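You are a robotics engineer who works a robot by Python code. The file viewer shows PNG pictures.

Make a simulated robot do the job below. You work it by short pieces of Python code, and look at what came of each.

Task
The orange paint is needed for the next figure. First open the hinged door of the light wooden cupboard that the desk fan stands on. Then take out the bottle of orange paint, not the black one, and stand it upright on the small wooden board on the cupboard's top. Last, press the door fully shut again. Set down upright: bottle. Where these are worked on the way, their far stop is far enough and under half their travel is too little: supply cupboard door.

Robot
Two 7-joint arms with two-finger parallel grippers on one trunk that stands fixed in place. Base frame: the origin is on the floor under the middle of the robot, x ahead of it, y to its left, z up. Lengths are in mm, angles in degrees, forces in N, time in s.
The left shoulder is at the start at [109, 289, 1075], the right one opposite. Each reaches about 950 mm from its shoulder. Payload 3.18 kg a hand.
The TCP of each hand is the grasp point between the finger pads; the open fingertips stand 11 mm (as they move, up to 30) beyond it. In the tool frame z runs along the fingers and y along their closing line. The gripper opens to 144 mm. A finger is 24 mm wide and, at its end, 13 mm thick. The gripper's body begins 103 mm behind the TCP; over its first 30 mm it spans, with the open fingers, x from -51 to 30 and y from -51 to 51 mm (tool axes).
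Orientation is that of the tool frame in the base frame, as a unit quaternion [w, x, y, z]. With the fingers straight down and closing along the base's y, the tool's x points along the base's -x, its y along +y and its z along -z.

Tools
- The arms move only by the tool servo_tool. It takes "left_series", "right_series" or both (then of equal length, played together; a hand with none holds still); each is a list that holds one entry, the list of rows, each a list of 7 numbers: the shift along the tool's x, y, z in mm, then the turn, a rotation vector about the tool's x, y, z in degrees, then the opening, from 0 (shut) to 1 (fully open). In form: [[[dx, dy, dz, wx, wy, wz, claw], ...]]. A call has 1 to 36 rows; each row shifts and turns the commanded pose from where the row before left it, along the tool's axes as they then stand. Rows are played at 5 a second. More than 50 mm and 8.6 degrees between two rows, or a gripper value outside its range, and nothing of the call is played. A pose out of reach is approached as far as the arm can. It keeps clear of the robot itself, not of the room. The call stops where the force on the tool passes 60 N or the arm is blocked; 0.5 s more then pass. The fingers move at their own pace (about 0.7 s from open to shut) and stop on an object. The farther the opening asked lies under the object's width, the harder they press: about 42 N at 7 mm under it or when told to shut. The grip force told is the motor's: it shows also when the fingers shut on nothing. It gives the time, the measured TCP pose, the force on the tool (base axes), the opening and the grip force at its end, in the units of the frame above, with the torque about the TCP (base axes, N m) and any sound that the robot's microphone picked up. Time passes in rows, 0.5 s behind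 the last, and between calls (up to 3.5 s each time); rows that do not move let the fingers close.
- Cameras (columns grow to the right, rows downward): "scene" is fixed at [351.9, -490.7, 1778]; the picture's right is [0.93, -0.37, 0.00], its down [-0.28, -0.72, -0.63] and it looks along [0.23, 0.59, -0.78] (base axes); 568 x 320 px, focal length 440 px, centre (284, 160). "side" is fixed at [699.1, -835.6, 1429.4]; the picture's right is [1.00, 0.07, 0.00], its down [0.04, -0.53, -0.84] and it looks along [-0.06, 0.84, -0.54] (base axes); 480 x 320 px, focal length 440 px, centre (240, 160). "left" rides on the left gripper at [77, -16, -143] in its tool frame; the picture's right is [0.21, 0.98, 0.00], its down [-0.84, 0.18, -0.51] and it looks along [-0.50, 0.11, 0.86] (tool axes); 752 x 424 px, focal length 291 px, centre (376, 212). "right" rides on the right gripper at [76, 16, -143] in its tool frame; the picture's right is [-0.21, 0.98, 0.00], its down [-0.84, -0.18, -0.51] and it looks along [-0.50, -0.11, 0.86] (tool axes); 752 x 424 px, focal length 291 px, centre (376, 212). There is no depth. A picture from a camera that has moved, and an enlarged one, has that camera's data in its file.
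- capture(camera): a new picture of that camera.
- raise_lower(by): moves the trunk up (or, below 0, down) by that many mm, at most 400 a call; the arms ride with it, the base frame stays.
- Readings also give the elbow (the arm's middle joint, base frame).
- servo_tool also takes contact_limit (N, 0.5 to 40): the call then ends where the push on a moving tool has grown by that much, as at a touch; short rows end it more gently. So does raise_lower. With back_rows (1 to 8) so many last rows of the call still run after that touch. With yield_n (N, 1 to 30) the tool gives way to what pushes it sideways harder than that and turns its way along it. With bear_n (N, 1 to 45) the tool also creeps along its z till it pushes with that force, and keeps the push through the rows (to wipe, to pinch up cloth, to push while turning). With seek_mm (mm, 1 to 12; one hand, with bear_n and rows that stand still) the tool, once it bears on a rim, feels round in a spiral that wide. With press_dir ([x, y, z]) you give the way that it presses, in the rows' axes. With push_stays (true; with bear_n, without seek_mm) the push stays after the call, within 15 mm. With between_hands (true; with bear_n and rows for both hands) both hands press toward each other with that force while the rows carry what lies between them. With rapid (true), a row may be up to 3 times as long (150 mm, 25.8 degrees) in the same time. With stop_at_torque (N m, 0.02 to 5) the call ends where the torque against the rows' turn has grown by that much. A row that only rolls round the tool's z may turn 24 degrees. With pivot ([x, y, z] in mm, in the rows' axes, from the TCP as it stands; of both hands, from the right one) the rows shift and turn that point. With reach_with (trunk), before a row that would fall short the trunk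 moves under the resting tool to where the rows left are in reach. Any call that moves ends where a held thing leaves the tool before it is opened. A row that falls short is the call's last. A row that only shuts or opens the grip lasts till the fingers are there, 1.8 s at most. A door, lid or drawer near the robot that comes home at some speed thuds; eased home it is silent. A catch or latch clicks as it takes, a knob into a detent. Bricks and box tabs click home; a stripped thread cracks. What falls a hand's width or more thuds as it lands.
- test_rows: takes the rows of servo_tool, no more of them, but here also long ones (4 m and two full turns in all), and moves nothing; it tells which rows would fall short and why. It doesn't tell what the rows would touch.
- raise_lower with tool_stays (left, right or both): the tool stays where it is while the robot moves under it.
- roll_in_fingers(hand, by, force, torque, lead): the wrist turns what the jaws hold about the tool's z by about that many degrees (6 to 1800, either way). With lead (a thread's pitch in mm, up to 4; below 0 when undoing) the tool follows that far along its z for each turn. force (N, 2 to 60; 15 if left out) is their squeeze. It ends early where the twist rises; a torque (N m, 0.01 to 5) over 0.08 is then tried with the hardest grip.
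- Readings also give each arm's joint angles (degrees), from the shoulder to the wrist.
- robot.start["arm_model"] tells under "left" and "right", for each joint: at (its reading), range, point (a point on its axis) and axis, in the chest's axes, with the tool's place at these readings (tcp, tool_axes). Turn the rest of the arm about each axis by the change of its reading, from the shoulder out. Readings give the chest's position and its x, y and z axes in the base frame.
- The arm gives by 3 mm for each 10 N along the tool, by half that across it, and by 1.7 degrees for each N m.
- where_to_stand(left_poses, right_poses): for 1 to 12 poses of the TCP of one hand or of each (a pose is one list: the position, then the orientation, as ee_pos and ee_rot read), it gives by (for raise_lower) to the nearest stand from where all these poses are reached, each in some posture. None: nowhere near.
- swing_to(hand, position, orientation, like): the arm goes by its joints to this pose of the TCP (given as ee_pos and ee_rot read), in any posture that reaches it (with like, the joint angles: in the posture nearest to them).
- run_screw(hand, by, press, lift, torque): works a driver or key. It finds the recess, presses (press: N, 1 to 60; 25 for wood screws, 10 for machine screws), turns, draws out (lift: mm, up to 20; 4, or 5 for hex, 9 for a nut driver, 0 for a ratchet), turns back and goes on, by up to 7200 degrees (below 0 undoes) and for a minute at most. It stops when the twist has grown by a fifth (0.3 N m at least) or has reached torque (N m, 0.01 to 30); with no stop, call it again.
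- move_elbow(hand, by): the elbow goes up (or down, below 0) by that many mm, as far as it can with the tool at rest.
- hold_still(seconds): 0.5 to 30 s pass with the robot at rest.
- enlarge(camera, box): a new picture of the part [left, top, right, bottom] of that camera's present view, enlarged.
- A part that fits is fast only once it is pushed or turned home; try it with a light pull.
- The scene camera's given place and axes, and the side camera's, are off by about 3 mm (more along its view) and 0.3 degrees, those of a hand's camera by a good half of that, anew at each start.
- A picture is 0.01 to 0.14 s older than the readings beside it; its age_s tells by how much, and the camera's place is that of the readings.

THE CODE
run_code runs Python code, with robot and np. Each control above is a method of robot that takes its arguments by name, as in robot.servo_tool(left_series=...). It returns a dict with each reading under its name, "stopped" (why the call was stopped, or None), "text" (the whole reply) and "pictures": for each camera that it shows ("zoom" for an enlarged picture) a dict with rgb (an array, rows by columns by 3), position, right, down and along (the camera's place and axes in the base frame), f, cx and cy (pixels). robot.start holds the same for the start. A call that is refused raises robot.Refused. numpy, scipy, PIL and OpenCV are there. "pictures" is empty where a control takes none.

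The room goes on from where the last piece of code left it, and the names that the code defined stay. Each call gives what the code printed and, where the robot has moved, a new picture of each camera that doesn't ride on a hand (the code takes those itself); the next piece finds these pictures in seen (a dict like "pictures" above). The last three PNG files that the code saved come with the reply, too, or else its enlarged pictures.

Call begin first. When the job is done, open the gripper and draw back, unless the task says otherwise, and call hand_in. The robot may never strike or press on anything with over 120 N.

Request:
begin()

```text
The code runs in /workdir/runs/start0.
time: 0.0
left_ee_pos: [440.2, 533.1, 1058.0]
left_ee_rot: [0.0, 0.0, 1.0, -0.001]
left_contact_force: [0.4, 0.1, -0.3]
left_ft_torque: [-0.02, 0.0, 0.0]
left_grip_width: 143.8
left_grip_force: 0.1
left_joint angles: [25.5, 130.2, -3.2, 105.7, 163.0, -104.3, 42.7]
left_elbow: [102.5, 571.6, 1312.6]
right_ee_pos: [486.1, 87.4, 1044.8]
right_ee_rot: [0.0, 0.0, 1.0, 0.0]
right_contact_force: [0.2, 0.2, -0.7]
right_ft_torque: [0.0, 0.0, 0.03]
right_grip_width: 143.6
right_grip_force: 0.1
right_joint angles: [137.2, -2.5, -90.4, 79.8, -97.4, 114.5, -134.7]
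right_elbow: [422.7, -239.9, 1259.4]
trunk travel left (down, up): [-159.0, 210.0]
chest position: [89.4, -0.8, 1080.9]
chest axes: [[0.9585, 0.0, -0.2852], [0.0, 1.0, 0.0], [0.2852, 0.0, 0.9585]]
at 0 s; pictures: scene, side
```

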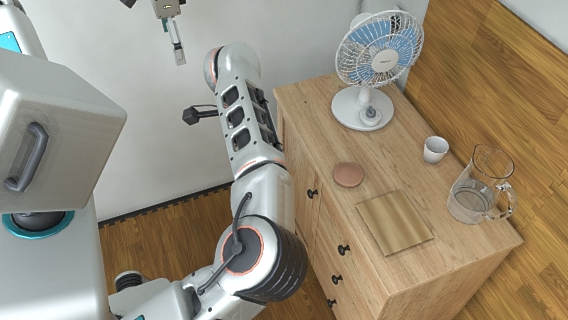

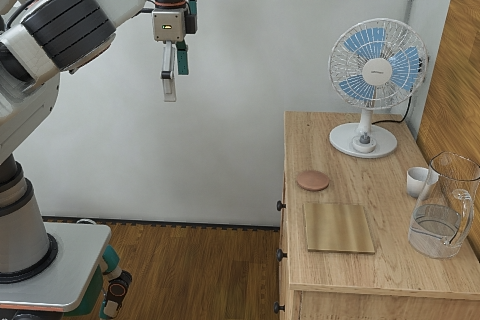

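```python
import json
from PIL import Image
print(robot.start.keys())
print(json.dumps(robot.start['arm_model'],indent=0,default=str).replace('\n',' '))
def save(p,name,s=1):
    im=Image.fromarray(np.asarray(p['rgb']).astype(np.uint8))
    if s!=1: im=im.resize((im.width*s,im.height*s),Image.LANCZOS)
    im.save(name)
r=robot.capture(camera='right'); save(r['pictures']['right'],'r.png')
print(r['text'])
r=robot.capture(camera='left'); save(r['pictures']['left'],'l.png')
r=robot.capture(camera='scene'); save(r['pictures']['scene'],'s.png',2)
```

```text
dict_keys(['stopped', 'text', 'time', 'left_ee_pos', 'left_ee_rot', 'left_contact_force', 'left_ft_torque', 'left_grip_width', 'left_grip_force', 'left_joint angles', 'left_elbow', 'right_ee_pos', 'right_ee_rot', 'right_contact_force', 'right_ft_torque', 'right_grip_width', 'right_grip_force', 'right_joint angles', 'right_elbow', 'trunk travel left (down, up)', 'chest position', 'chest axes', 'pictures', 'arm_model'])
{ "left": { "at": [ 25.46, 130.23, -3.19, 105.67, 162.99, -104.31, 42.72 ], "range": [ [ -66.0, 170.0 ], [ -23.0, 147.0 ], [ -147.0, 147.0 ], [ 2.0, 144.0 ], [ -164.0, 164.0 ], [ -164.0, 164.0 ], [ -172.0, 172.0 ] ], "point": [ [ 20.0, 215.6, 0.0 ], [ 20.0, 288.6, 0.0 ], [ -10.3, 371.9, 63.7 ], [ -52.3, 567.6, 224.5 ], [ 50.4, 572.4, 268.9 ], [ 269.9, 533.3, 318.9 ], [ 285.6, 533.3, 266.1 ] ], "axis": [ [ 0.0, -1.0, 0.0 ], [ 0.9029, 0.0, 0.4298 ], [ 0.2776, -0.7634, -0.5832 ], [ 0.2773, 0.6449, -0.7122 ], [ -0.9606, 0.1715, -0.2187 ], [ -0.7053, -0.6369, 0.3113 ], [ -0.2858, -0.0004, 0.9583 ] ], "slides": [ false, false, false, false, false, false, false ], "tcp": [ 341.6, 533.4, 78.3 ], "tool_axes": [ [ -0.9583, -0.0008, -0.2858 ], [ -0.0009, 1.0, 0.0001 ], [ 0.2858, 0.0004, -0.9583 ] ] }, "right": { "at":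 [ 137.18, -2.54, -90.42, 79.82, -97.4, 114.55, -134.7 ], "range": [ [ -66.0, 170.0 ], [ -23.0, 147.0 ], [ -147.0, 147.0 ], [ 2.0, 144.0 ], [ -164.0, 164.0 ], [ -164.0, 164.0 ], [ -172.0, 172.0 ] ], "point": [ [ 20.0, -215.6, 0.0 ], [ 20.0, -288.6, 0.0 ], [ 94.2, -283.7, 80.0 ], [ 266.4, -241.2, 265.6 ], [ 297.7, -138.8, 298.3 ], [ 319.6, 87.7, 319.4 ], [ 335.2, 87.7, 266.7 ] ], "axis": [ [ 0.0, -1.0, 0.0 ], [ 0.7335, 0.0, -0.6797 ], [ 0.679, 0.0444, 0.7328 ], [ -0.7337, 0.0074, 0.6794 ], [ 0.0957, 0.9911, 0.0925 ], [ -0.448, 0.609, -0.6546 ], [ 0.2844, 0.0001, -0.9587 ] ], "slides": [ false, false, false, false, false, false, false ], "tcp": [ 391.0, 87.7, 78.8 ], "tool_axes": [ [ -0.9587, -0.0002, -0.2844 ], [ -0.0002, 1.0, 0.0001 ], [ 0.2844, 0.0001, -0.9587 ] ] } }
taken
at 0 s; pictures: r.png, l.png, s.png
```

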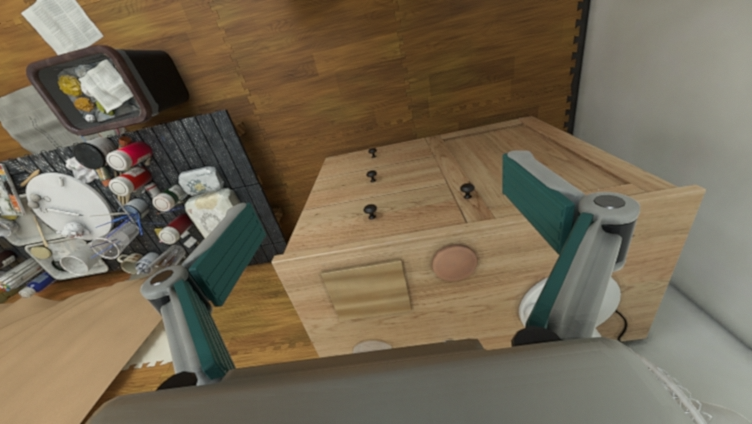

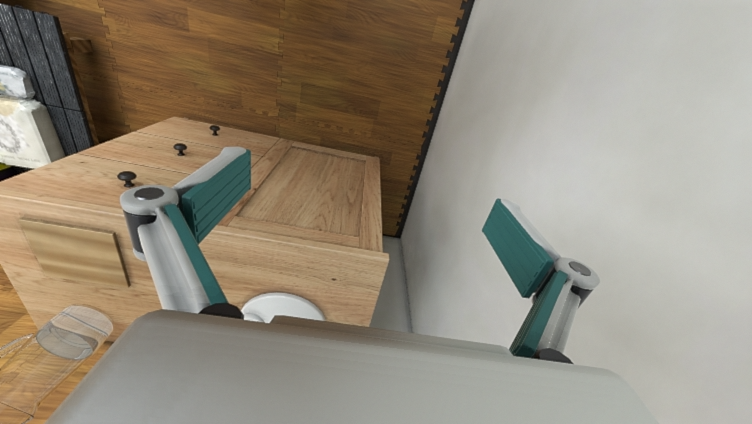

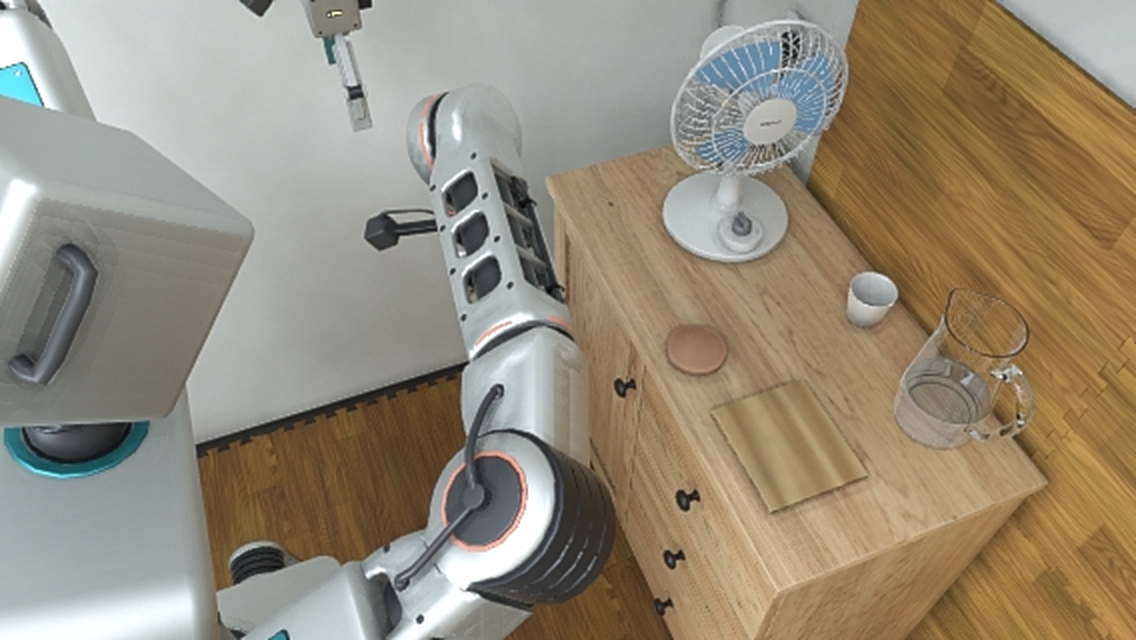

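```python
from scipy.spatial.transform import Rotation as Rot
np.set_printoptions(precision=1,suppress=True)
def ray(p,u,v):
    d=np.array(p['along'])+np.array(p['right'])*(u-p['cx'])/p['f']+np.array(p['down'])*(v-p['cy'])/p['f']
    return np.array(p['position'],float),d/np.linalg.norm(d)
def tri(*obs):
    A=np.zeros((3,3));b=np.zeros(3);rs=[ray(*o) for o in obs]
    for o,d in rs:
        M=np.eye(3)-np.outer(d,d);A+=M;b+=M@o
    x=np.linalg.solve(A,b)
    return x,np.array([np.linalg.norm(np.cross(x-o,d)) for o,d in rs])
def onplane(p,u,v,ax,val):
    o,d=ray(p,u,v);return o+d*(val-o[ax])/d[ax]
def proj(p,X):
    d=np.array(X,float)-np.array(p['position']);z=d@np.array(p['along'])
    return np.array([p['cx']+p['f']*(d@np.array(p['right']))/z,p['cy']+p['f']*(d@np.array(p['down']))/z])
def cap(c):
    return robot.capture(camera=c)['pictures'][c]
def zoom(c,box):
    return robot.enlarge(camera=c,box=box)['pictures']['zoom']
R0=cap('right');L0=cap('left');S0=cap('scene');D0=cap('side')
print('door knob',tri((R0,467,190),(S0,311,193),(D0,279,205)))
print('drawer knob',tri((R0,370,211),(S0,342,249.5),(D0,280,255),(L0,126,178)))
print('top front left corner',tri((R0,704,189),(S0,273,89),(D0,285,111),(L0,389,255)))
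print('top front right corner',tri((R0,273,261),(S0,388,296),(D0,289,285)))
print('board corners')
print(tri((R0,321,271),(S0,386,256),(D0,307,250)))
print(tri((R0,402,260),(S0,355.5,204),(D0,305,203)))
print(tri((R0,411,309),(S0,400,190),(D0,362,205)))
print(tri((R0,337,318),(S0,434,238),(D0,375,252)))
z=zoom('right',[400,100,720,280]);save(z,'z1.png');ZR=z
z=zoom('left',[150,110,420,300]);save(z,'z2.png');ZL=z
z=zoom('side',[240,90,480,320]);save(z,'z3.png');ZD=z
print(ZR['rgb'].shape,ZL['rgb'].shape,ZD['rgb'].shape)
```

```text
door knob (array([742.9, 249.6, 581.1]), array([2.7, 4.2, 2.5]))
drawer knob (array([742.9,  19.7, 594.8]), array([2.7, 5. , 3.3, 0.7]))
top front left corner (array([753.9, 631. , 714.3]), array([ 3.4,  4.7,  6.5, 10.7]))
top front right corner (array([ 754.2, -188.2,  712.3]), array([2.2, 4.2, 3. ]))
board corners
(array([796.8, -94.1, 722.9]), array([2.8, 2.7, 1.9]))
(array([799.9,  78.6, 724. ]), array([3. , 5. , 3.5]))
(array([943.9,  74.8, 726.7]), array([2.5, 4.8, 4.1]))
(array([943.3, -98. , 727.8]), array([6.2, 4.1, 5.8]))
(424, 752, 3) (424, 752, 3) (320, 480, 3)
at 0 s; pictures: z1.png, z2.png, z3.png
```

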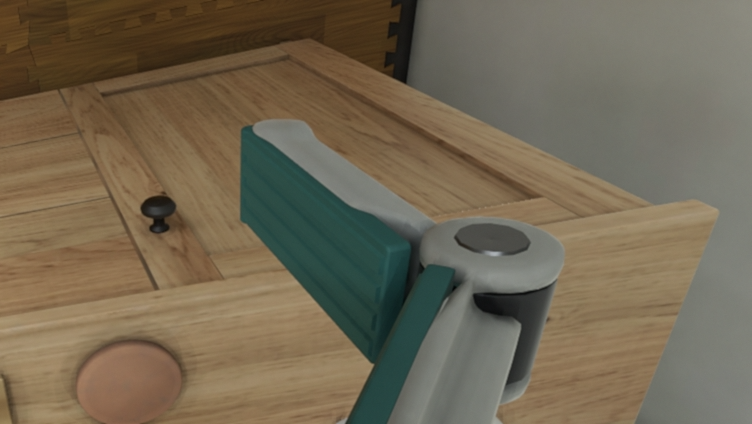

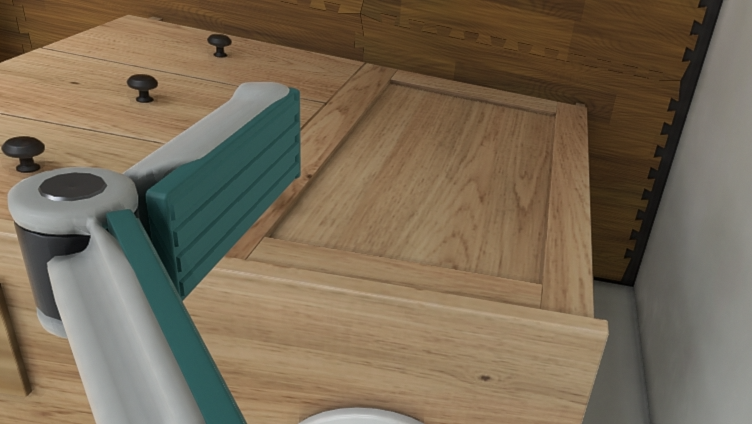

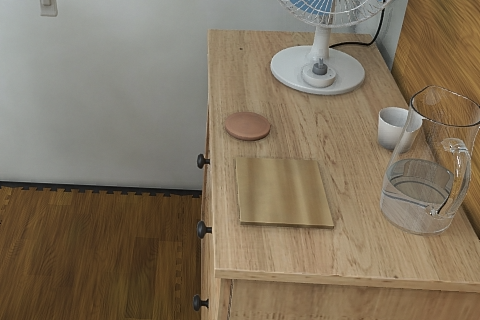

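```python
for uv in [(400,236),(440,110),(472,3)]: print('wall L',onplane(L0,*uv,2,0))
for uv in [(574,130),(589,3)]: print('wall R',onplane(R0,*uv,2,0))
for uv in [(50,217),(270,226)]: print('wall D',onplane(D0,*uv,2,0))
for uv in [(100,222),(230,182)]: print('wall S',onplane(S0,*uv,2,0))
print('door bottom hinge',tri((ZR,312,39),(ZL,587,106)))
print('door bottom free',tri((ZR,59,89),(ZL,365,63)))
print('panel bottom hinge',tri((ZR,289,57),(ZL,555,113)))
print('panel bottom free',tri((ZR,103,95),(ZL,391,81)))
for X in (765,775):
    print(X,[onplane(ZL,*uv,0,X) for uv in [(587,106),(593,316),(365,63),(543,284),(266,237)]])
    print(X,[onplane(ZR,*uv,0,X) for uv in [(312,39),(650,204),(59,89),(158,289)]])
print('knob',tri((ZR,158,207),(ZD,200,161),(S0,310,193.5)))
AM=robot.start['arm_model']
def fk(hand,q,chest_p,chest_ax):
    m=AM[hand];C=np.array(chest_ax).T
    Rm=np.eye(3);t=np.zeros(3);pts=[]
    for i in range(7):
        p=np.array(m['point'][i]);a=np.array(m['axis'][i]);a=a/np.linalg.norm(a)
        pts.append(Rm@p+t)
        Ri=Rot.from_rotvec(a*np.radians(q[i]-m['at'][i])).as_matrix()
        t=Rm@(p-Ri@p)+t;Rm=Rm@Ri
    pts.append(Rm@np.array(m['tcp'])+t)
    T=Rm@np.array(m['tool_axes']).T
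    return np.array([C@p+np.array(chest_p) for p in pts]),C@T
st=robot.start
print(fk('left',st['left_joint angles'],st['chest position'],st['chest axes']))
print(fk('right',st['right_joint angles'],st['chest position'],st['chest axes']))
z=zoom('side',[0,120,240,320]);save(z,'z3.png',2)
```

```text
wall L [1168.  812.    0.]
wall L [542.6 815.1   0. ]
wall L [189.2 810.5   0. ]
wall R [882.6 825.3   0. ]
wall R [451.5 819.5   0. ]
wall D [-377.3  806.9    0. ]
wall D [728.8 817.2   0. ]
wall S [-55.5 825.5   0. ]
wall S [578.9 825.2  -0. ]
door bottom hinge (array([758.2, 614.9,  90.6]), array([4.6, 4.6]))
door bottom free (array([760.5, 221. ,  84.2]), array([1., 1.]))
panel bottom hinge (array([763.1, 559.3, 141.1]), array([3.6, 3.6]))
panel bottom free (array([763.7, 280.1, 141.8]), array([2.8, 2.8]))
765 [array([765. , 617.4,  57.6]), array([765. , 616.7, 675.9]), array([765. , 216.9,  68.8]), array([765. , 562.9, 635.6]), array([765. , 276.5, 636.9])]
765 [array([765. , 618.8,  84.6]), array([765. , 616.4, 682.5]), array([765. , 222.3,  73.3]), array([765. , 220.4, 682.4])]
775 [array([775. , 619.9,  29.2]), array([775. , 619.2, 662.9]), array([775. , 209.5,  40.7]), array([775. , 564. , 621.5]), array([775. , 270.6, 622.9])]
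775 [array([775. , 633.4,  53.5]), array([775. , 630.8, 668.3]), array([775. , 225.6,  41.9]), array([775. , 223.7, 668.1])]
knob (array([741.3, 252.3, 575.4]), array([2.7, 2.4, 4.6]))
(array([[ 108.6,  214.8, 1075.2],
       [ 108.6,  287.8, 1075.2],
       [  97.7,  371.1, 1144.8],
       [ 103.2,  566.9, 1310.8],
       [ 214.3,  571.7, 1324.1],
       [ 438.9,  532.5, 1309.5],
       [ 438.9,  532.5, 1254.4],
       [ 439.1,  532.4, 1058.5]]), array([[-1., -0.,  0.],
       [-0.,  1., -0.],
       [-0., -0., -1.]]))
(array([[ 108.6, -216.4, 1075.2],
       [ 108.6, -289.4, 1075.2],
       [ 202.5, -284.6, 1130.7],
       [ 420.5, -242.3, 1259.6],
       [ 459.8, -139.9, 1282.2],
       [ 487. ,   86.6, 1296.3],
       [ 487. ,   86.6, 1241.4],
       [ 487. ,   86.9, 1045.3]]), array([[-1.,  0.,  0.],
       [ 0.,  1.,  0.],
       [-0.,  0., -1.]]))
at 0 s; pictures: z3.png
```

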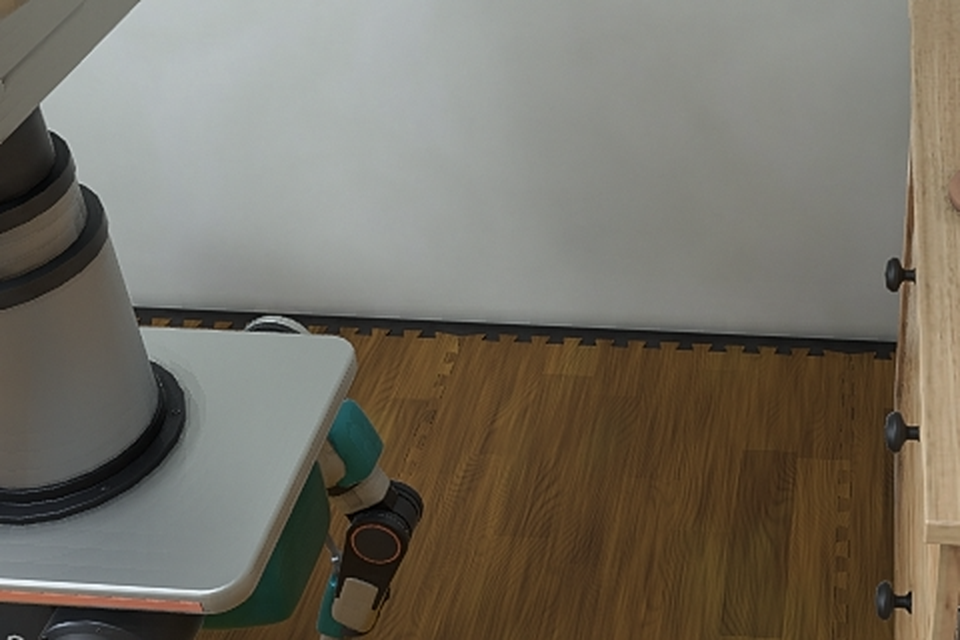

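```python
ST=dict(robot.start)
def upd(r):
    for k,v in r.items():
        if k not in('pictures',): ST[k]=v
    return r
def q2R(q): return Rot.from_quat([q[1],q[2],q[3],q[0]]).as_matrix()
def R2q(R):
    q=Rot.from_matrix(R).as_quat();return [float(q[3]),float(q[0]),float(q[1]),float(q[2])]
def pose(h): return np.array(ST[h+'_ee_pos'],float),q2R(ST[h+'_ee_rot'])
GR={'left':1.0,'right':1.0}
def ori(yaw,pitch,roll=0):
    # pitch 0: fingers down, 90: level along yaw; roll 0: camera on robot/under side, 180: camera on top
    R0=np.diag([-1.,1,-1])
    return Rot.from_euler('z',yaw,degrees=True).as_matrix()@Rot.from_euler('y',-pitch,degrees=True).as_matrix()@R0@Rot.from_euler('z',roll,degrees=True).as_matrix()
def mkrows(h,wps,step=35,ang=6,g=None,start=None):
    p,R=start if start is not None else pose(h)
    g=GR[h] if g is None else g
    rows=[]
    for (P,Q) in wps:
        P=np.array(P,float);Q=R if Q is None else Q
        w=Rot.from_matrix(R.T@Q).as_rotvec()
        n=max(1,int(np.ceil(max(np.linalg.norm(P-p)/step,np.degrees(np.linalg.norm(w))/ang))))
        dp=(P-p)/n;dR=Rot.from_rotvec(w/n).as_matrix()
        for i in range(n):
            rows.append([float(x) for x in list(R.T@dp)+list(np.degrees(w/n))+[g]])
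            R=R@dR
        p=P;R=Q
    return rows
def show(h):
    p,R=pose(h)
    print(h,'t',ST['time'],'p',p,'z',np.round(R[:,2],2).tolist(),'y',np.round(R[:,1],2).tolist(),'F',ST[h+'_contact_force'],'T',ST[h+'_ft_torque'],'w',ST[h+'_grip_width'],ST[h+'_grip_force'],'elb',ST[h+'_elbow'],'q',ST[h+'_joint angles'],'stop',ST['stopped'])
def extra(r):
    for l in r['text'].split('\n'):
        if not l.startswith(('left_','right_','time','trunk','chest')): print('  >',l)
def play(h,rows,**kw):
    for i in range(0,len(rows),36):
        r=upd(robot.servo_tool(**{h+'_series':[rows[i:i+36]]},**kw))
        extra(r)
        if r['stopped']: break
    GR[h]=rows[-1][6]
    show(h);return r
def go(h,wps,step=35,ang=6,g=None,**kw): return play(h,mkrows(h,wps,step,ang,g),**kw)
def test(h,wps,step=45,ang=8):
    rows=mkrows(h,wps,step,ang)
    if len(rows)>36: rows=mkrows(h,wps,150,25)
    r=robot.test_rows(**{h+'_series':[rows]});print(len(rows),r['text'])
def links(h):
    return fk(h,ST[h+'_joint angles'],ST['chest position'],ST['chest axes'])[0]
print(ori(0,35))
for zz in (450,750): print(onplane(R0,160,305,2,zz),onplane(R0,0,330,2,zz),onplane(R0,90,420,2,zz))
print('pallet',onplane(R0,225,110,2,100),onplane(R0,285,250,2,100))
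for zz in (500,600): print('plate',onplane(D0,110,228,2,zz),onplane(D0,78,310,2,zz))
test('right',[((430,-280,1020),ori(40,0))])
test('right',[((430,-280,1020),ori(0,0))])
test('left',[((500,400,900),ori(0,20)),((640,250,728),ori(0,35)),((743,250,580),ori(0,35))])
```

```text
[[-0.8  0.   0.6]
 [ 0.   1.   0. ]
 [-0.6  0.  -0.8]]
[1054.5 -832.5  450. ] [ 1050.6 -1516.7   450. ] [ 1731.7 -1660.9   450. ]
[ 792.4 -451.2  750. ] [ 790.  -856.8  750. ] [1193.7 -942.2  750. ]
pallet [ 507.4 -471.7  100. ] [1149.9 -490.3  100. ]
plate [212.5 193.4 500. ] [ 231.6 -121.5  500. ]
plate [264.9  82.7 600. ] [ 281.9 -198.3  600. ]
9 right hand would fall short: row 8, 9 (row 8: joint 7 at its end (1 is at the shoulder); short by 32.0 mm and 5.0 degrees; another posture of the arm reaches the last pose; with reach_with the robot looks for a place from which the rows are in reach)
9 every row is in reach
16 left hand would fall short: row 14, 15, 16 (row 14: joint 1, 2 at its end (1 is at the shoulder); short by 22.0 mm and 0.0 degrees; another posture of the arm reaches the last pose; with reach_with the robot looks for a place from which the rows are in reach)
at 0 s; pictures: scene, side
```

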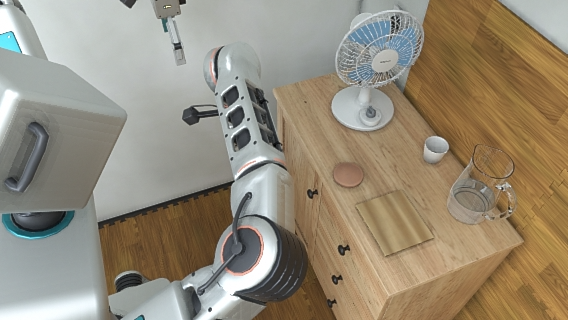

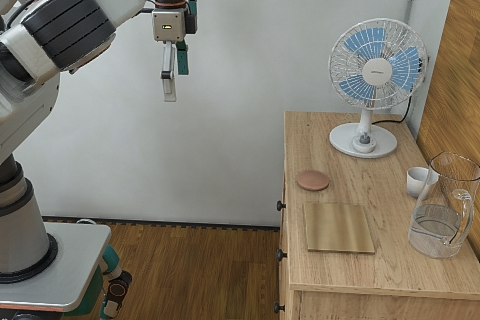

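```python
from scipy.optimize import least_squares
def ik(h,P,Q,q0,cp=None,ca=None,wq=0.02,mar=3):
    cp=ST['chest position'] if cp is None else cp; ca=ST['chest axes'] if ca is None else ca
    rg=np.array(AM[h]['range']);lo=rg[:,0]+mar;hi=rg[:,1]-mar
    q0=np.clip(np.array(q0,float),lo+.01,hi-.01)
    def f(q):
        pts,T=fk(h,q,cp,ca)
        return np.r_[pts[-1]-P,4*np.degrees(Rot.from_matrix(T.T@Q).as_rotvec()),wq*(q-q0)]
    s=least_squares(f,q0,bounds=(lo,hi),max_nfev=60)
    return s.x,np.linalg.norm(s.fun[:6]),fk(h,s.x,cp,ca)[0]
def iks(h,P,Q,n=14,**kw):
    rg=np.array(AM[h]['range']);rng=np.random.default_rng(0);out=[]
    for i in range(n):
        q,e,pts=ik(h,np.array(P,float),Q,rng.uniform(rg[:,0],rg[:,1]),**kw)
        if e<3: out.append((np.min(np.minimum(q-rg[:,0],rg[:,1]-q)),q,pts[3]))
    out.sort(key=lambda t:-t[0])
    for m,q,el in out: print(round(m),q,el)
    return out
o=iks('left',(743,250,580),ori(0,35))
test('right',[((430,-280,1020),ori(0,0)),((350,-400,850),ori(0,0))])
go('right',[((430,-280,1020),ori(0,0))])
```

```text
53 [ 55.2  29.7 -55.7  81.7  42.  -71.   66.9] [327.7 445.9 829.2]
9 [ 104.1   24.  -138.2   81.7   48.1  -39.4  113.7] [ 448.1  417.1 1037. ]
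8 [  92.2   32.  -116.2   81.7 -156.2   49.7 -107.7] [418.4 457.2 981.6]
6 [  88.4   33.4 -109.8   81.7 -157.9   52.3 -112.8] [409.3 463.7 965.2]
3 [  81.8   34.8  -99.2   81.7 -161.    56.5 -120.9] [393.8 470.3 938.1]
3 [ 39.6 -20.   19.7  81.7   5.4 -75.5   4.1] [270.8 173.2 768.6]
14 right hand would fall short: row 14 (row 14: joint 4 at its end (1 is at the shoulder); short by 34.0 mm and 0.0 degrees; the last pose is in reach with the trunk moved by 50.0 mm; with reach_with the robot looks for a place from which the rows are in reach)
  > right joints allow a turn about the tool's z of: [340.0, -20.0]
right t 2.9 p [ 430.3 -277.7 1018.6] z [-0.0, 0.0, -1.0] y [-0.0, 1.0, 0.0] F [-0.6, -0.6, -0.2] T [-0.03, 0.03, 0.01] w 143.6 0.1 elb [288.3, -578.1, 1204.2] q [143.4, 57.4, -96.5, 125.6, -101.3, 121.7, -152.6] stop None
at 3 s; pictures: scene, side
```

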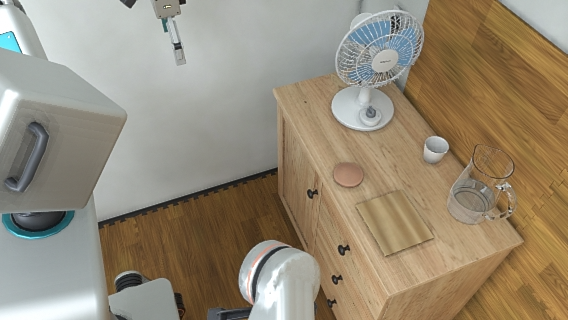

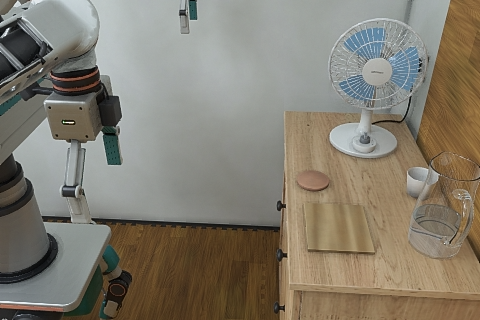

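```python
P=np.array([580,300,770.]);Q=ori(0,35)
q,e,pts=ik('left',P,Q,[55,30,-56,82,42,-71,67]);print(q,e)
q0=np.array(ST['left_joint angles'])
for s in np.linspace(0,1,9):
    pts,T=fk('left',q0+(q-q0)*s,ST['chest position'],ST['chest axes']);print(round(s,2),pts[3],pts[5],pts[7])
```

```text
[  57.7   58.5  -53.1  132.1   68.  -101.1   93.8] 0.01285973296069648
0.0 [ 103.5  567.3 1310.6] [ 439.2  532.8 1309.2] [ 439.3  532.7 1058.1]
0.12 [  97.6  602.  1261.5] [ 432.4  561.7 1248.8] [430.4 570.6 997.9]
0.25 [  99.6  628.2 1208.2] [ 431.3  570.  1186. ] [429.9 587.5 935.5]
0.38 [ 109.9  645.  1152.9] [ 435.   558.4 1125.7] [439.5 584.  876. ]
0.5 [ 128.4  652.2 1098.2] [ 441.4  528.6 1072.5] [459.5 560.7 824.2]
0.62 [ 154.2  649.5 1046.4] [ 447.6  483.6 1029.8] [487.9 518.8 784.5]
0.75 [186.2 637.1 999.6] [450.7 427.5 999.3] [521.2 459.7 760.5]
0.88 [222.8 615.4 959.7] [447.6 364.7 981.6] [554.  385.7 755.2]
1.0 [262.2 585.2 927.9] [436.  300.  975.7] [580. 300. 770.]
at 3 s; pictures: none, as the robot has not moved
```

```python
r=upd(robot.swing_to(hand='left',position=P.tolist(),orientation=R2q(Q),like=q.tolist()));extra(r);show('left')
L1=cap('left');save(L1,'l.png')
print(ST['chest position'],ST['chest axes'])
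```

```text
left t 6.4 p [580.9 300.2 769.9] z [0.57, 0.0, -0.82] y [0.0, 1.0, 0.0] F [0.4, -0.1, 0.4] T [0.01, 0.01, -0.01] w 143.8 0.0 elb [261.6, 579.0, 927.3] q [57.1, 58.0, -52.3, 132.1, 68.1, -101.9, 93.7] stop None
[89.3, -0.8, 1081.0] [[0.9586, -0.0001, -0.2848], [0.0001, 1.0, 0.0], [0.2848, 0.0, 0.9586]]
at 6 s; pictures: scene, side, l.png
```

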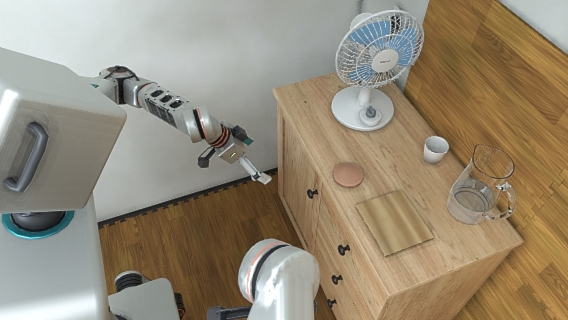

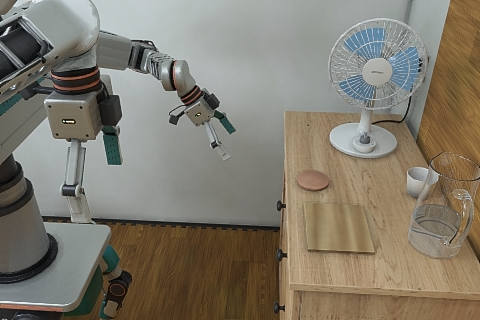

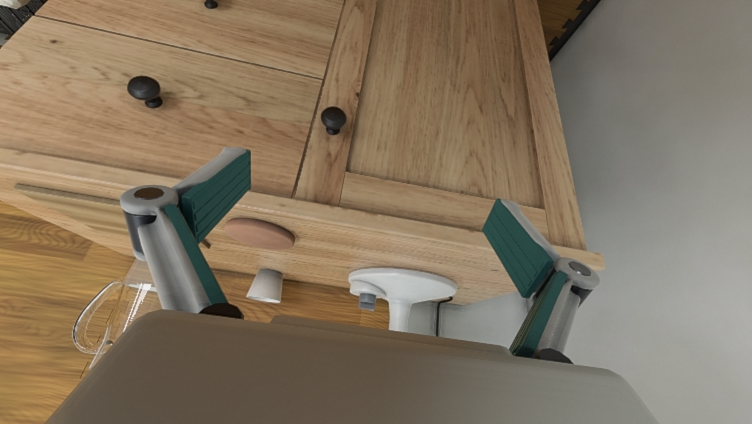

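```python
print(tri((L1,333.5,118),(ZR,158,207),(ZD,200,161)))
Z1=zoom('left',[293,95,373,140])
K=np.array([741,251,578.]);Q=ori(0,40)
go('left',[(K-Q[:,2]*70,Q)],g=0.5)
L2=cap('left');save(L2,'l.png');save(Z1,'z1.png')
u,v=proj(L2,K);print(u,v)
Z2=zoom('left',[int(u-64),int(v-36),int(u+64),int(v+36)]);save(Z2,'z2.png')
```

```text
(array([742.2, 248.5, 575.9]), array([1.6, 1.4, 0.5]))
  > left joints allow a turn about the tool's z of: [310.0, -150.0]
left t 8.2 p [695.9 249.7 633. ] z [0.64, -0.0, -0.77] y [-0.0, 1.0, -0.0] F [0.3, -0.3, 0.1] T [0.0, 0.02, 0.0] w 72.4 0.2 elb [304.6, 493.8, 844.7] q [53.9, 38.7, -59.3, 100.8, 40.1, -78.2, 80.3] stop None
378.0791361189297 160.45873215929777
at 8 s; pictures: scene, side, l.png, z1.png, z2.png
```

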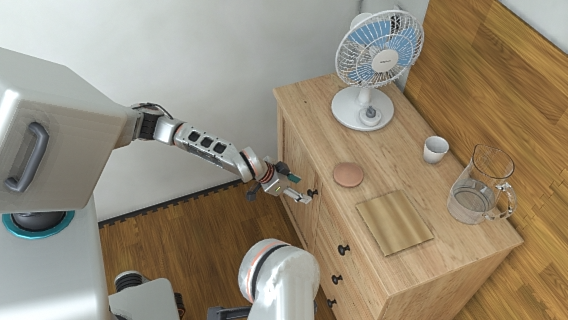

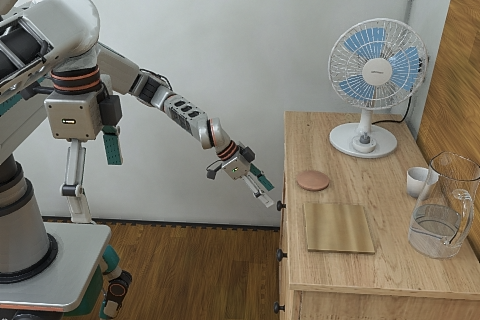

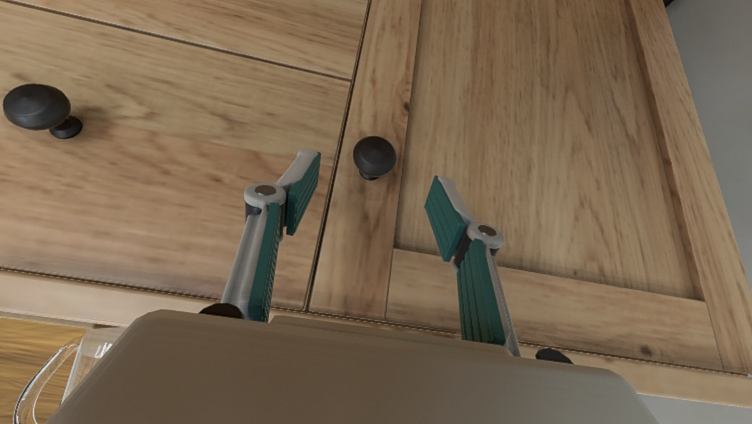

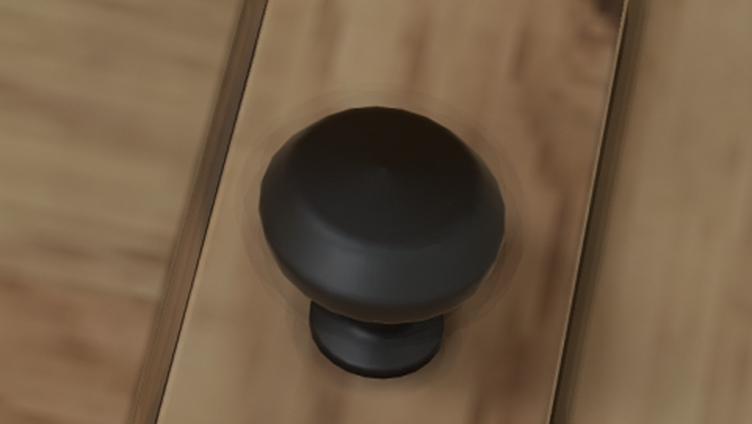

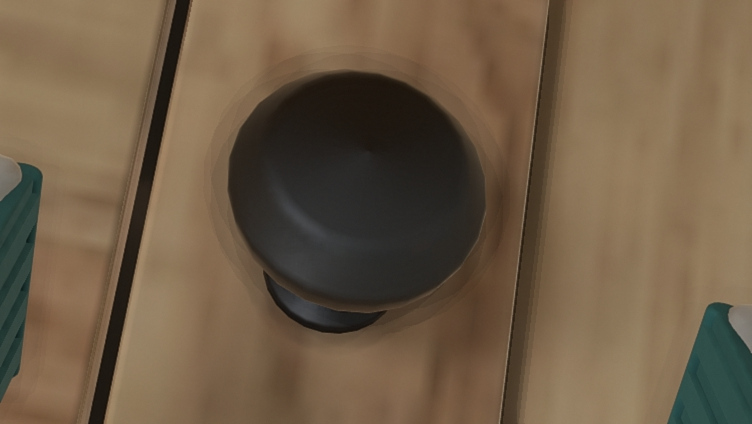

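```python
k,e=tri((Z1,382,213),(Z2,357,190),(ZR,158,207),(ZD,200,161));print(k,e)
print(tri((Z1,382,213),(Z2,357,190)))
print('dia',257/Z2['f']*((k-Z2['position'])@np.array(Z2['along'])),245/Z1['f']*((k-Z1['position'])@np.array(Z1['along'])))
print('apex',tri((Z1,385,172),(Z2,368,152)))
print('panel top free',tri((L1,346,172),(L2,393,248),(ZL,266,237)))
print('panel top hinge',tri((L1,545,208),(L2,706,301),(ZL,543,284)))
print('drawer corner',tri((L1,323,79),(L2,351,81)))
```

```text
[742.2 248.5 575.1] [1.5 1.  1.7 0.8]
(array([740.3, 247.6, 575.6]), array([0.4, 0.4]))
dia 34.27509511650009 34.55799153310071
apex (array([734. , 247.6, 573.7]), array([0.6, 0.6]))
panel top free (array([764.9, 276.1, 638.5]), array([0.7, 0.7, 1.2]))
panel top hinge (array([763.6, 562.1, 636.8]), array([1.6, 1.1, 0.7]))
drawer corner (array([764.4, 216.1, 486.3]), array([0.1, 0.1]))
at 8 s; pictures: none, as the robot has not moved
```

```python
def totool(p,h,u,v,ax,val):
    P,R=pose(h);o,d=ray(p,u,v);o=R.T@(o-P);d=R.T@d
    return o+d*(val-o[ax])/d[ax]
print(totool(L2,'left',320,153,1,-36.2),totool(L2,'left',436,177,1,36.2),totool(L2,'left',424,206,1,36.2))
K=np.array([741,248,575.]);Q=ori(0,40)
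go('left',[(K-Q[:,2]*30,Q)],step=20,g=0.38)
go('left',[(K-Q[:,2]*12,Q)],step=6,g=0.38,contact_limit=6)
L3=cap('left');save(L3,'l.png')
z=zoom('side',[230,160,320,230]);save(z,'z1.png')
```

```text
[ 19.7 -36.2  11.8] [13.2 36.2 27.7] [-11.   36.2  32. ]
  > left joints allow a turn about the tool's z of: [310.0, -150.0]
left t 9.2 p [721.3 248.6 597.8] z [0.64, -0.0, -0.77] y [-0.0, 1.0, -0.01] F [-0.2, 0.1, -0.3] T [-0.02, 0.01, 0.0] w 54.1 0.0 elb [312.4, 473.6, 836.7] q [54.2, 34.9, -60.3, 91.1, 35.9, -70.2, 76.4] stop None
  > left joints allow a turn about the tool's z of: [300.0, -150.0]
left t 10.5 p [733.4 247.3 582.4] z [0.64, 0.0, -0.76] y [0.0, 1.0, 0.0] F [1.0, -0.3, 0.1] T [-0.01, 0.03, -0.01] w 54.1 0.0 elb [320.5, 462.4, 834.5] q [54.8, 33.1, -60.9, 86.7, 34.5, -66.9, 74.3] stop None
at 10 s; pictures: scene, side, l.png, z1.png
```

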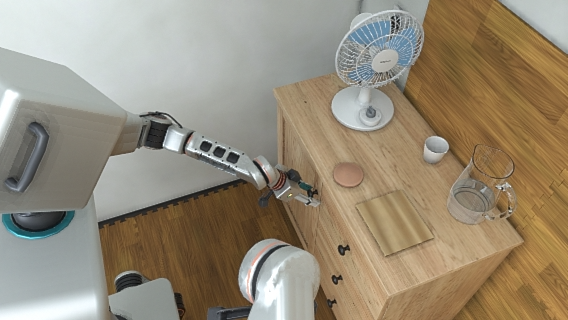

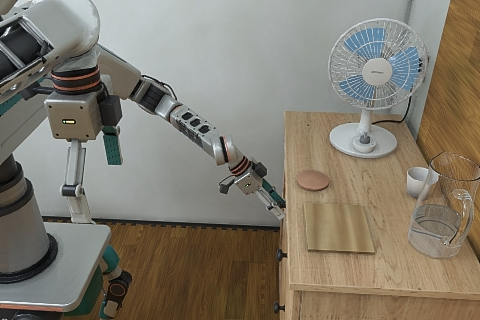

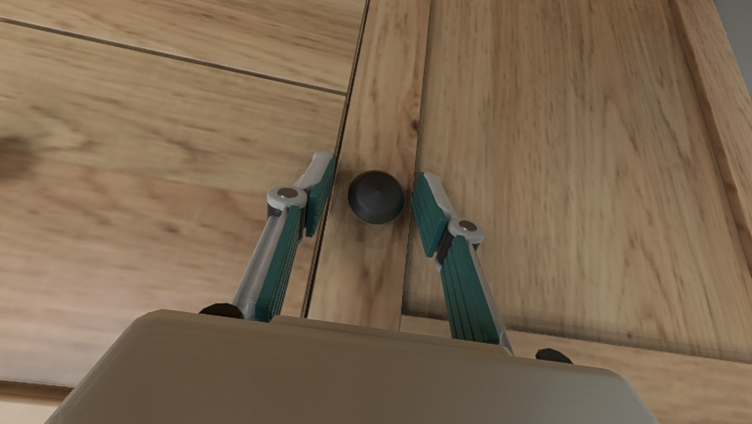

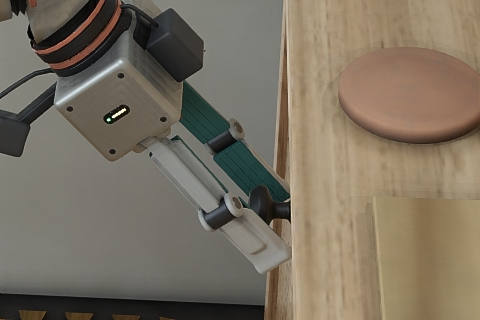

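```python
play('left',[[0,0,0,0,0,0,0.15]]*3)
H=np.array([766,615,0.])
P0,Q0=pose('left')
def Rz(a): return Rot.from_euler('z',a,degrees=True).as_matrix()
def arc(a,P0=P0,Q0=Q0): return (H+Rz(-a)@(P0-H),Rz(-a)@Q0)
go('left',[arc(a) for a in (0.5,1,1.5,2,3,4,5,6,7,8,9,10)],step=20)
save(cap('left'),'l.png')
```

```text
> left joints allow a turn about the tool's z of: [300.0, -150.0]
left t 11.6 p [734.  248.9 583.7] z [0.65, 0.0, -0.76] y [0.0, 1.0, 0.01] F [0.5, 2.1, 0.2] T [0.11, 0.01, 0.17] w 33.8 41.4 elb [320.5, 462.4, 834.5] q [54.7, 33.2, -60.9, 86.7, 34.4, -67.1, 74.4] stop None
  > left joints allow a turn about the tool's z of: [300.0, -170.0]
left t 14.4 p [668.7 259.1 582.6] z [0.64, -0.11, -0.76] y [0.18, 0.98, 0.0] F [-0.6, 2.1, -0.7] T [0.18, -0.09, 0.14] w 33.8 41.5 elb [279.8, 518.9, 848.7] q [50.5, 43.9, -63.5, 99.4, 34.5, -60.7, 69.1] stop None
at 14 s; pictures: scene, side, l.png
```

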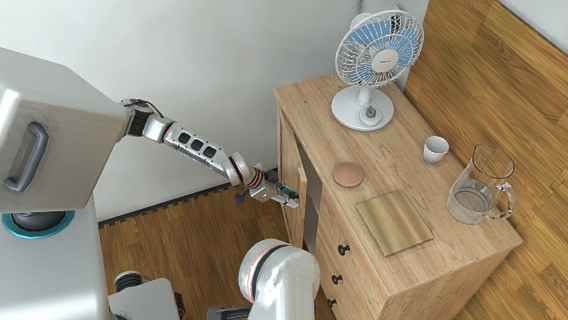

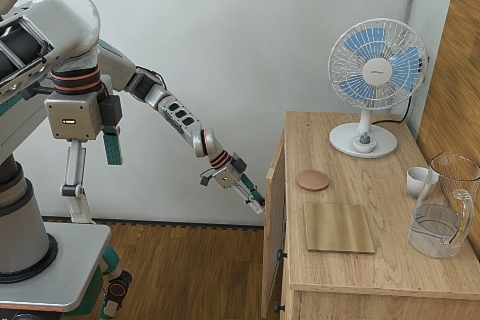

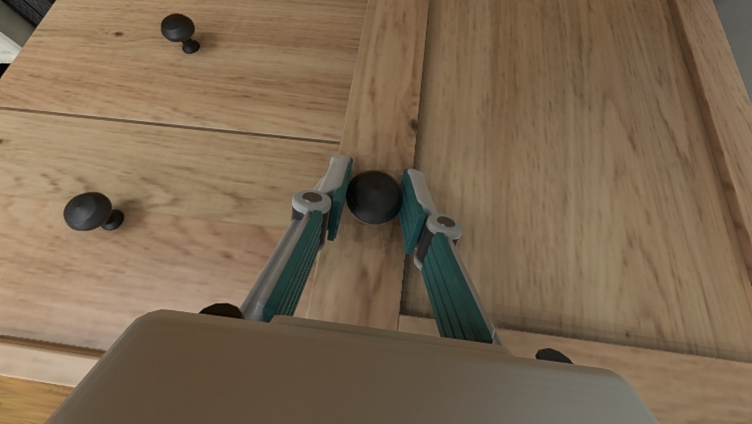

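```python
test('left',[arc(a) for a in range(15,76,5)])
q=ST['left_joint angles']
for a in range(20,91,10):
    q,e,pts=ik('left',*arc(a),q);print(a,q,round(e,1),pts[3],pts[5],pts[7])
go('left',[arc(a) for a in np.arange(12,40.1,2)],step=20)
save(cap('left'),'l.png')
```

```text
13 every row is in reach
20 [ 47.7  55.1 -66.5 107.9  34.5 -49.9  60.6] 0.0 [239.1 570.  882.9] [457.6 336.5 775.1] [610.7 281.9 583.7]
30 [ 46.5  66.2 -71.  112.6  34.8 -35.1  48.5] 0.0 [204.2 609.  929.3] [414.  394.3 775.1] [555.2 313.9 583.7]
40 [ 51.7  76.1 -81.9 112.9  43.6 -18.   25.9] 0.0 [179.7 634.  981.7] [381.  458.7 775.1] [506.2 355.1 583.7]
50 [ 34.3  82.5 -65.7 108.8 110.6 -15.5 -52. ] 0.1 [ 144.   645.1 1006.7] [359.7 527.9 775.1] [465.  404.1 583.7]
60 [ 27.2  86.3 -60.2 100.6 150.4 -29.8 -92.9] 0.0 [ 133.2  649.5 1028.3] [350.8 599.9 775. ] [433.  459.7 583.7]
70 [  22.4   86.2  -54.3   88.4  161.   -49.7 -102.9] 0.0 [ 131.9  649.5 1027.7] [354.4 672.2 775. ] [411.  519.9 583.7]
80 [  20.1   80.7  -44.4   71.6  161.   -73.8 -103. ] 0.0 [135.9 643.7 996.3] [370.6 742.8 775. ] [399.9 582.9 583.7]
90 [  36.    70.5  -46.6   46.5  158.7 -102.2 -103. ] 0.0 [176.3 623.6 947.7] [398.8 809.6 775. ] [399.9 647.  583.7]
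  > left joints allow a turn about the tool's z of: [280.0, -180.0]
left t 18.0 p [504.2 352.4 583.2] z [0.49, -0.42, -0.76] y [0.65, 0.76, -0.0] F [-2.4, -2.6, -5.7] T [-0.02, -0.09, 0.15] w 33.8 41.1 elb [179.0, 632.9, 981.1] q [50.5, 75.9, -80.5, 113.1, 45.0, -18.7, 24.9] stop None
at 18 s; pictures: scene, side, l.png
```

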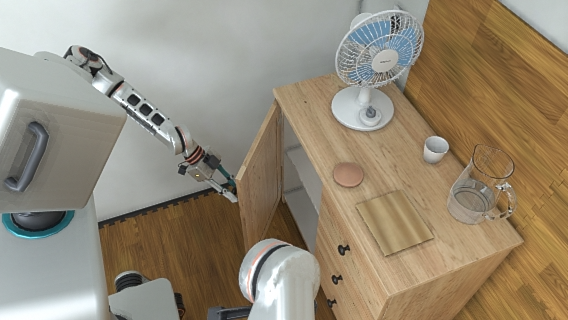

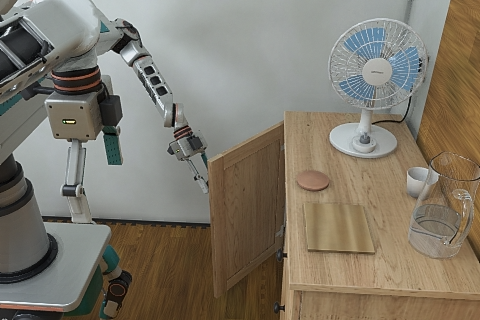

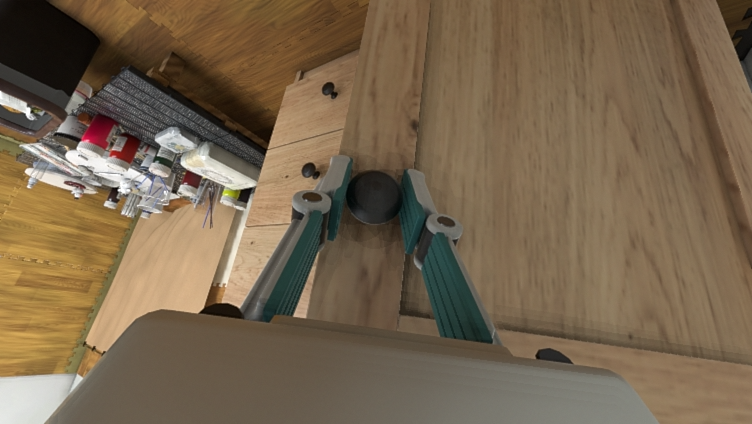

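```python
p,R=pose('left')
play('left',[[0,0,0,0,0,0,0.42]]*3)
p,R=pose('left')
go('left',[(p-R[:,2]*70,R)],step=20)
S1=cap('scene');D1=cap('side');L4=cap('left')
ZS=zoom('scene',[200,80,360,260]);ZD1=zoom('side',[190,100,310,220]);save(ZS,'z1.png');save(ZD1,'z2.png');save(L4,'l.png')
```

```text
> left joints allow a turn about the tool's z of: [280.0, -180.0]
left t 19.6 p [504.  352.5 582.9] z [0.49, -0.41, -0.76] y [0.64, 0.77, 0.0] F [0.6, -0.3, 0.3] T [0.0, -0.02, 0.03] w 60.9 0.1 elb [181.8, 631.9, 981.2] q [50.2, 75.8, -80.3, 113.1, 44.7, -18.8, 25.3] stop None
  > left joints allow a turn about the tool's z of: [190.0, -150.0]
left t 20.9 p [471.8 383.4 638. ] z [0.49, -0.41, -0.76] y [0.64, 0.77, 0.0] F [-0.8, 0.2, -0.3] T [-0.01, -0.05, 0.03] w 60.9 0.2 elb [139.4, 653.8, 1039.5] q [52.9, 87.4, -81.8, 121.8, 53.4, -16.7, 17.7] stop None
at 21 s; pictures: scene, side, z1.png, z2.png, l.png
```

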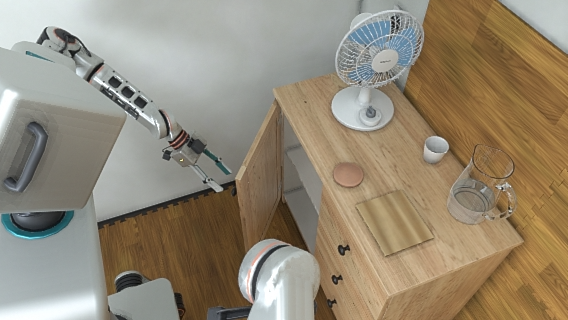

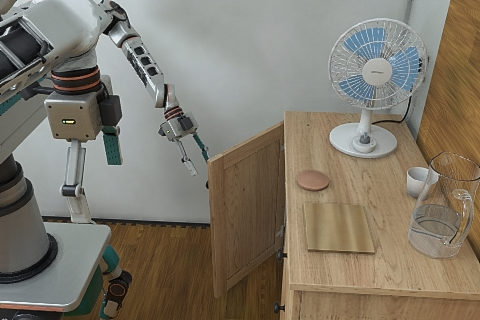

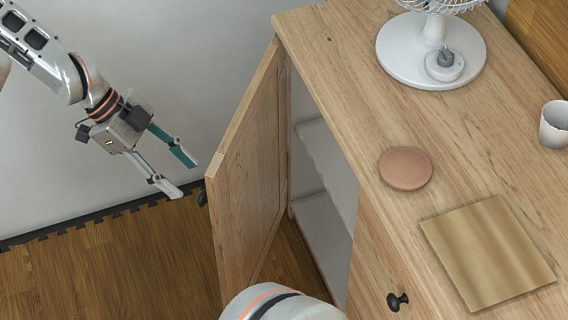

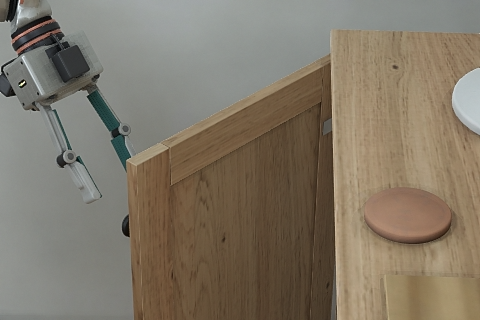

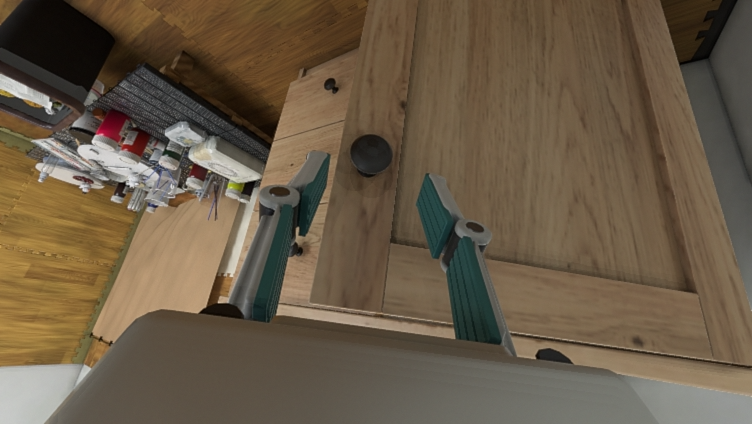

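```python
c1=tri((ZS,205,176),(ZD1,127,161),(L4,310,303));print('outer top corner',c1)
c2=tri((ZS,213,178),(ZD1,136,165));print('inner top corner',c2)
print(onplane(ZD1,159,144,2,c1[0][2]),onplane(ZD1,169,148,2,c1[0][2]),onplane(ZD1,330,54,2,c1[0][2]),onplane(ZD1,330,63,2,c1[0][2]))
print(onplane(L4,385,313,2,c1[0][2]),onplane(L4,713,359,2,c1[0][2]))
def dpt(a,r,off,z): # r along the door from hinge, off towards the inside
    return H+Rz(-a)@np.array([off,-r,0])+np.array([0,0,z])
print(dpt(40,394,-2,692))
wps=[((472,383,760),pose('left')[1]),(dpt(40,345,7,770),ori(50,10)),(dpt(40,345,7,690),ori(50,10))]+[(dpt(a,345,7,690),ori(90-a,10)) for a in range(50,101,10)]
test('left',wps)
q=ST['left_joint angles']
for w in wps:
    q,e,pts=ik('left',np.array(w[0]),w[1],q);print(q,round(e,1),pts[3],pts[5],pts[7])
```

```text
outer top corner (array([511.8, 313.7, 693.2]), array([3.4, 4.3, 2.6]))
inner top corner (array([524.3, 315.8, 683.9]), array([1.8, 1.8]))
[549.4 351.5 693.2] [562.2 343.3 693.2] [756.5 601.1 693.2] [756.2 574.6 693.2]
[532.3 362.3 693.2] [653.4 553.  693.2]
[511.2 314.5 692. ]
29 every row is in reach
[ 57.8  99.3 -70.7 133.4  83.1 -27.9   4.7] 0.0 [  96.2  651.6 1105. ] [347.8 487.1 951.8] [472. 383. 760.]
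[ 105.7   58.5  -98.9  117.3  107.8 -102.7  142.3] 0.0 [ 324.5  582.  1068. ] [ 521.6  312.8 1017.2] [549.6 346.2 770. ]
[  96.6   56.5 -100.7  113.5   95.6  -93.8  139.6] 0.0 [ 330.2  574.4 1031. ] [521.7 312.8 937.3] [549.6 346.2 690. ]
[  95.    67.4 -100.9  121.6   90.9  -90.2  126.1] 0.0 [ 271.8  612.  1036.5] [472.9 359.8 937.3] [506.2 387.9 690. ]
[  93.7   78.7 -101.3  125.8   87.3  -84.2  107.6] 0.0 [ 205.8  638.6 1047.2] [433.  414.6 937.3] [470.7 436.4 690. ]
[  93.1   88.9 -101.9  125.7   86.5  -76.8   84.8] 0.0 [ 142.9  651.1 1060.8] [403.3 475.5 937.3] [444.2 490.4 690. ]
[  93.3   96.5 -102.4  121.1   89.9  -70.2   59.4] 0.0 [  96.1  652.8 1071.6] [384.6 540.6 937.3] [427.5 548.2 690. ]
[  94.5  100.2 -103.   112.7   97.3  -66.5   33.4] 0.0 [  72.9  651.3 1076. ] [377.5 608.  937.3] [421. 608. 690.]
[  96.3   99.9 -103.8  100.9  106.9  -66.1    8.5] 0.0 [  74.6  651.5 1074.2] [382.1 675.6 937.3] [425. 668. 690.]
at 21 s; pictures: scene, side
```

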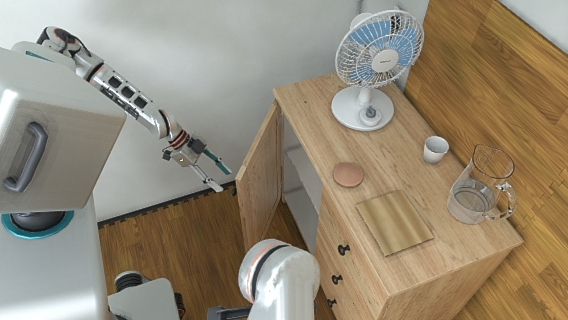

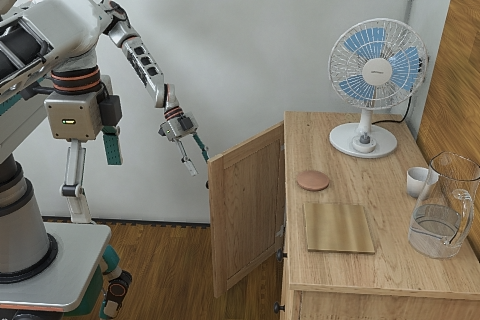

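```python
go('left',[((472,383,765),pose('left')[1]),(dpt(40,345,7,770),ori(50,10))],step=30,g=0.42)
L5=cap('left');save(L5,'l.png')
```

```text
> left joints allow a turn about the tool's z of: [340.0, -20.0]
left t 25.6 p [550.3 347.1 771.5] z [0.11, 0.14, -0.98] y [-0.77, 0.64, 0.0] F [-0.2, -0.4, 0.7] T [0.01, 0.03, 0.0] w 60.9 0.2 elb [319.8, 577.1, 1006.1] q [86.2, 57.7, -74.2, 117.4, 110.5, -119.3, 147.6] stop None
at 26 s; pictures: scene, side, l.png
```

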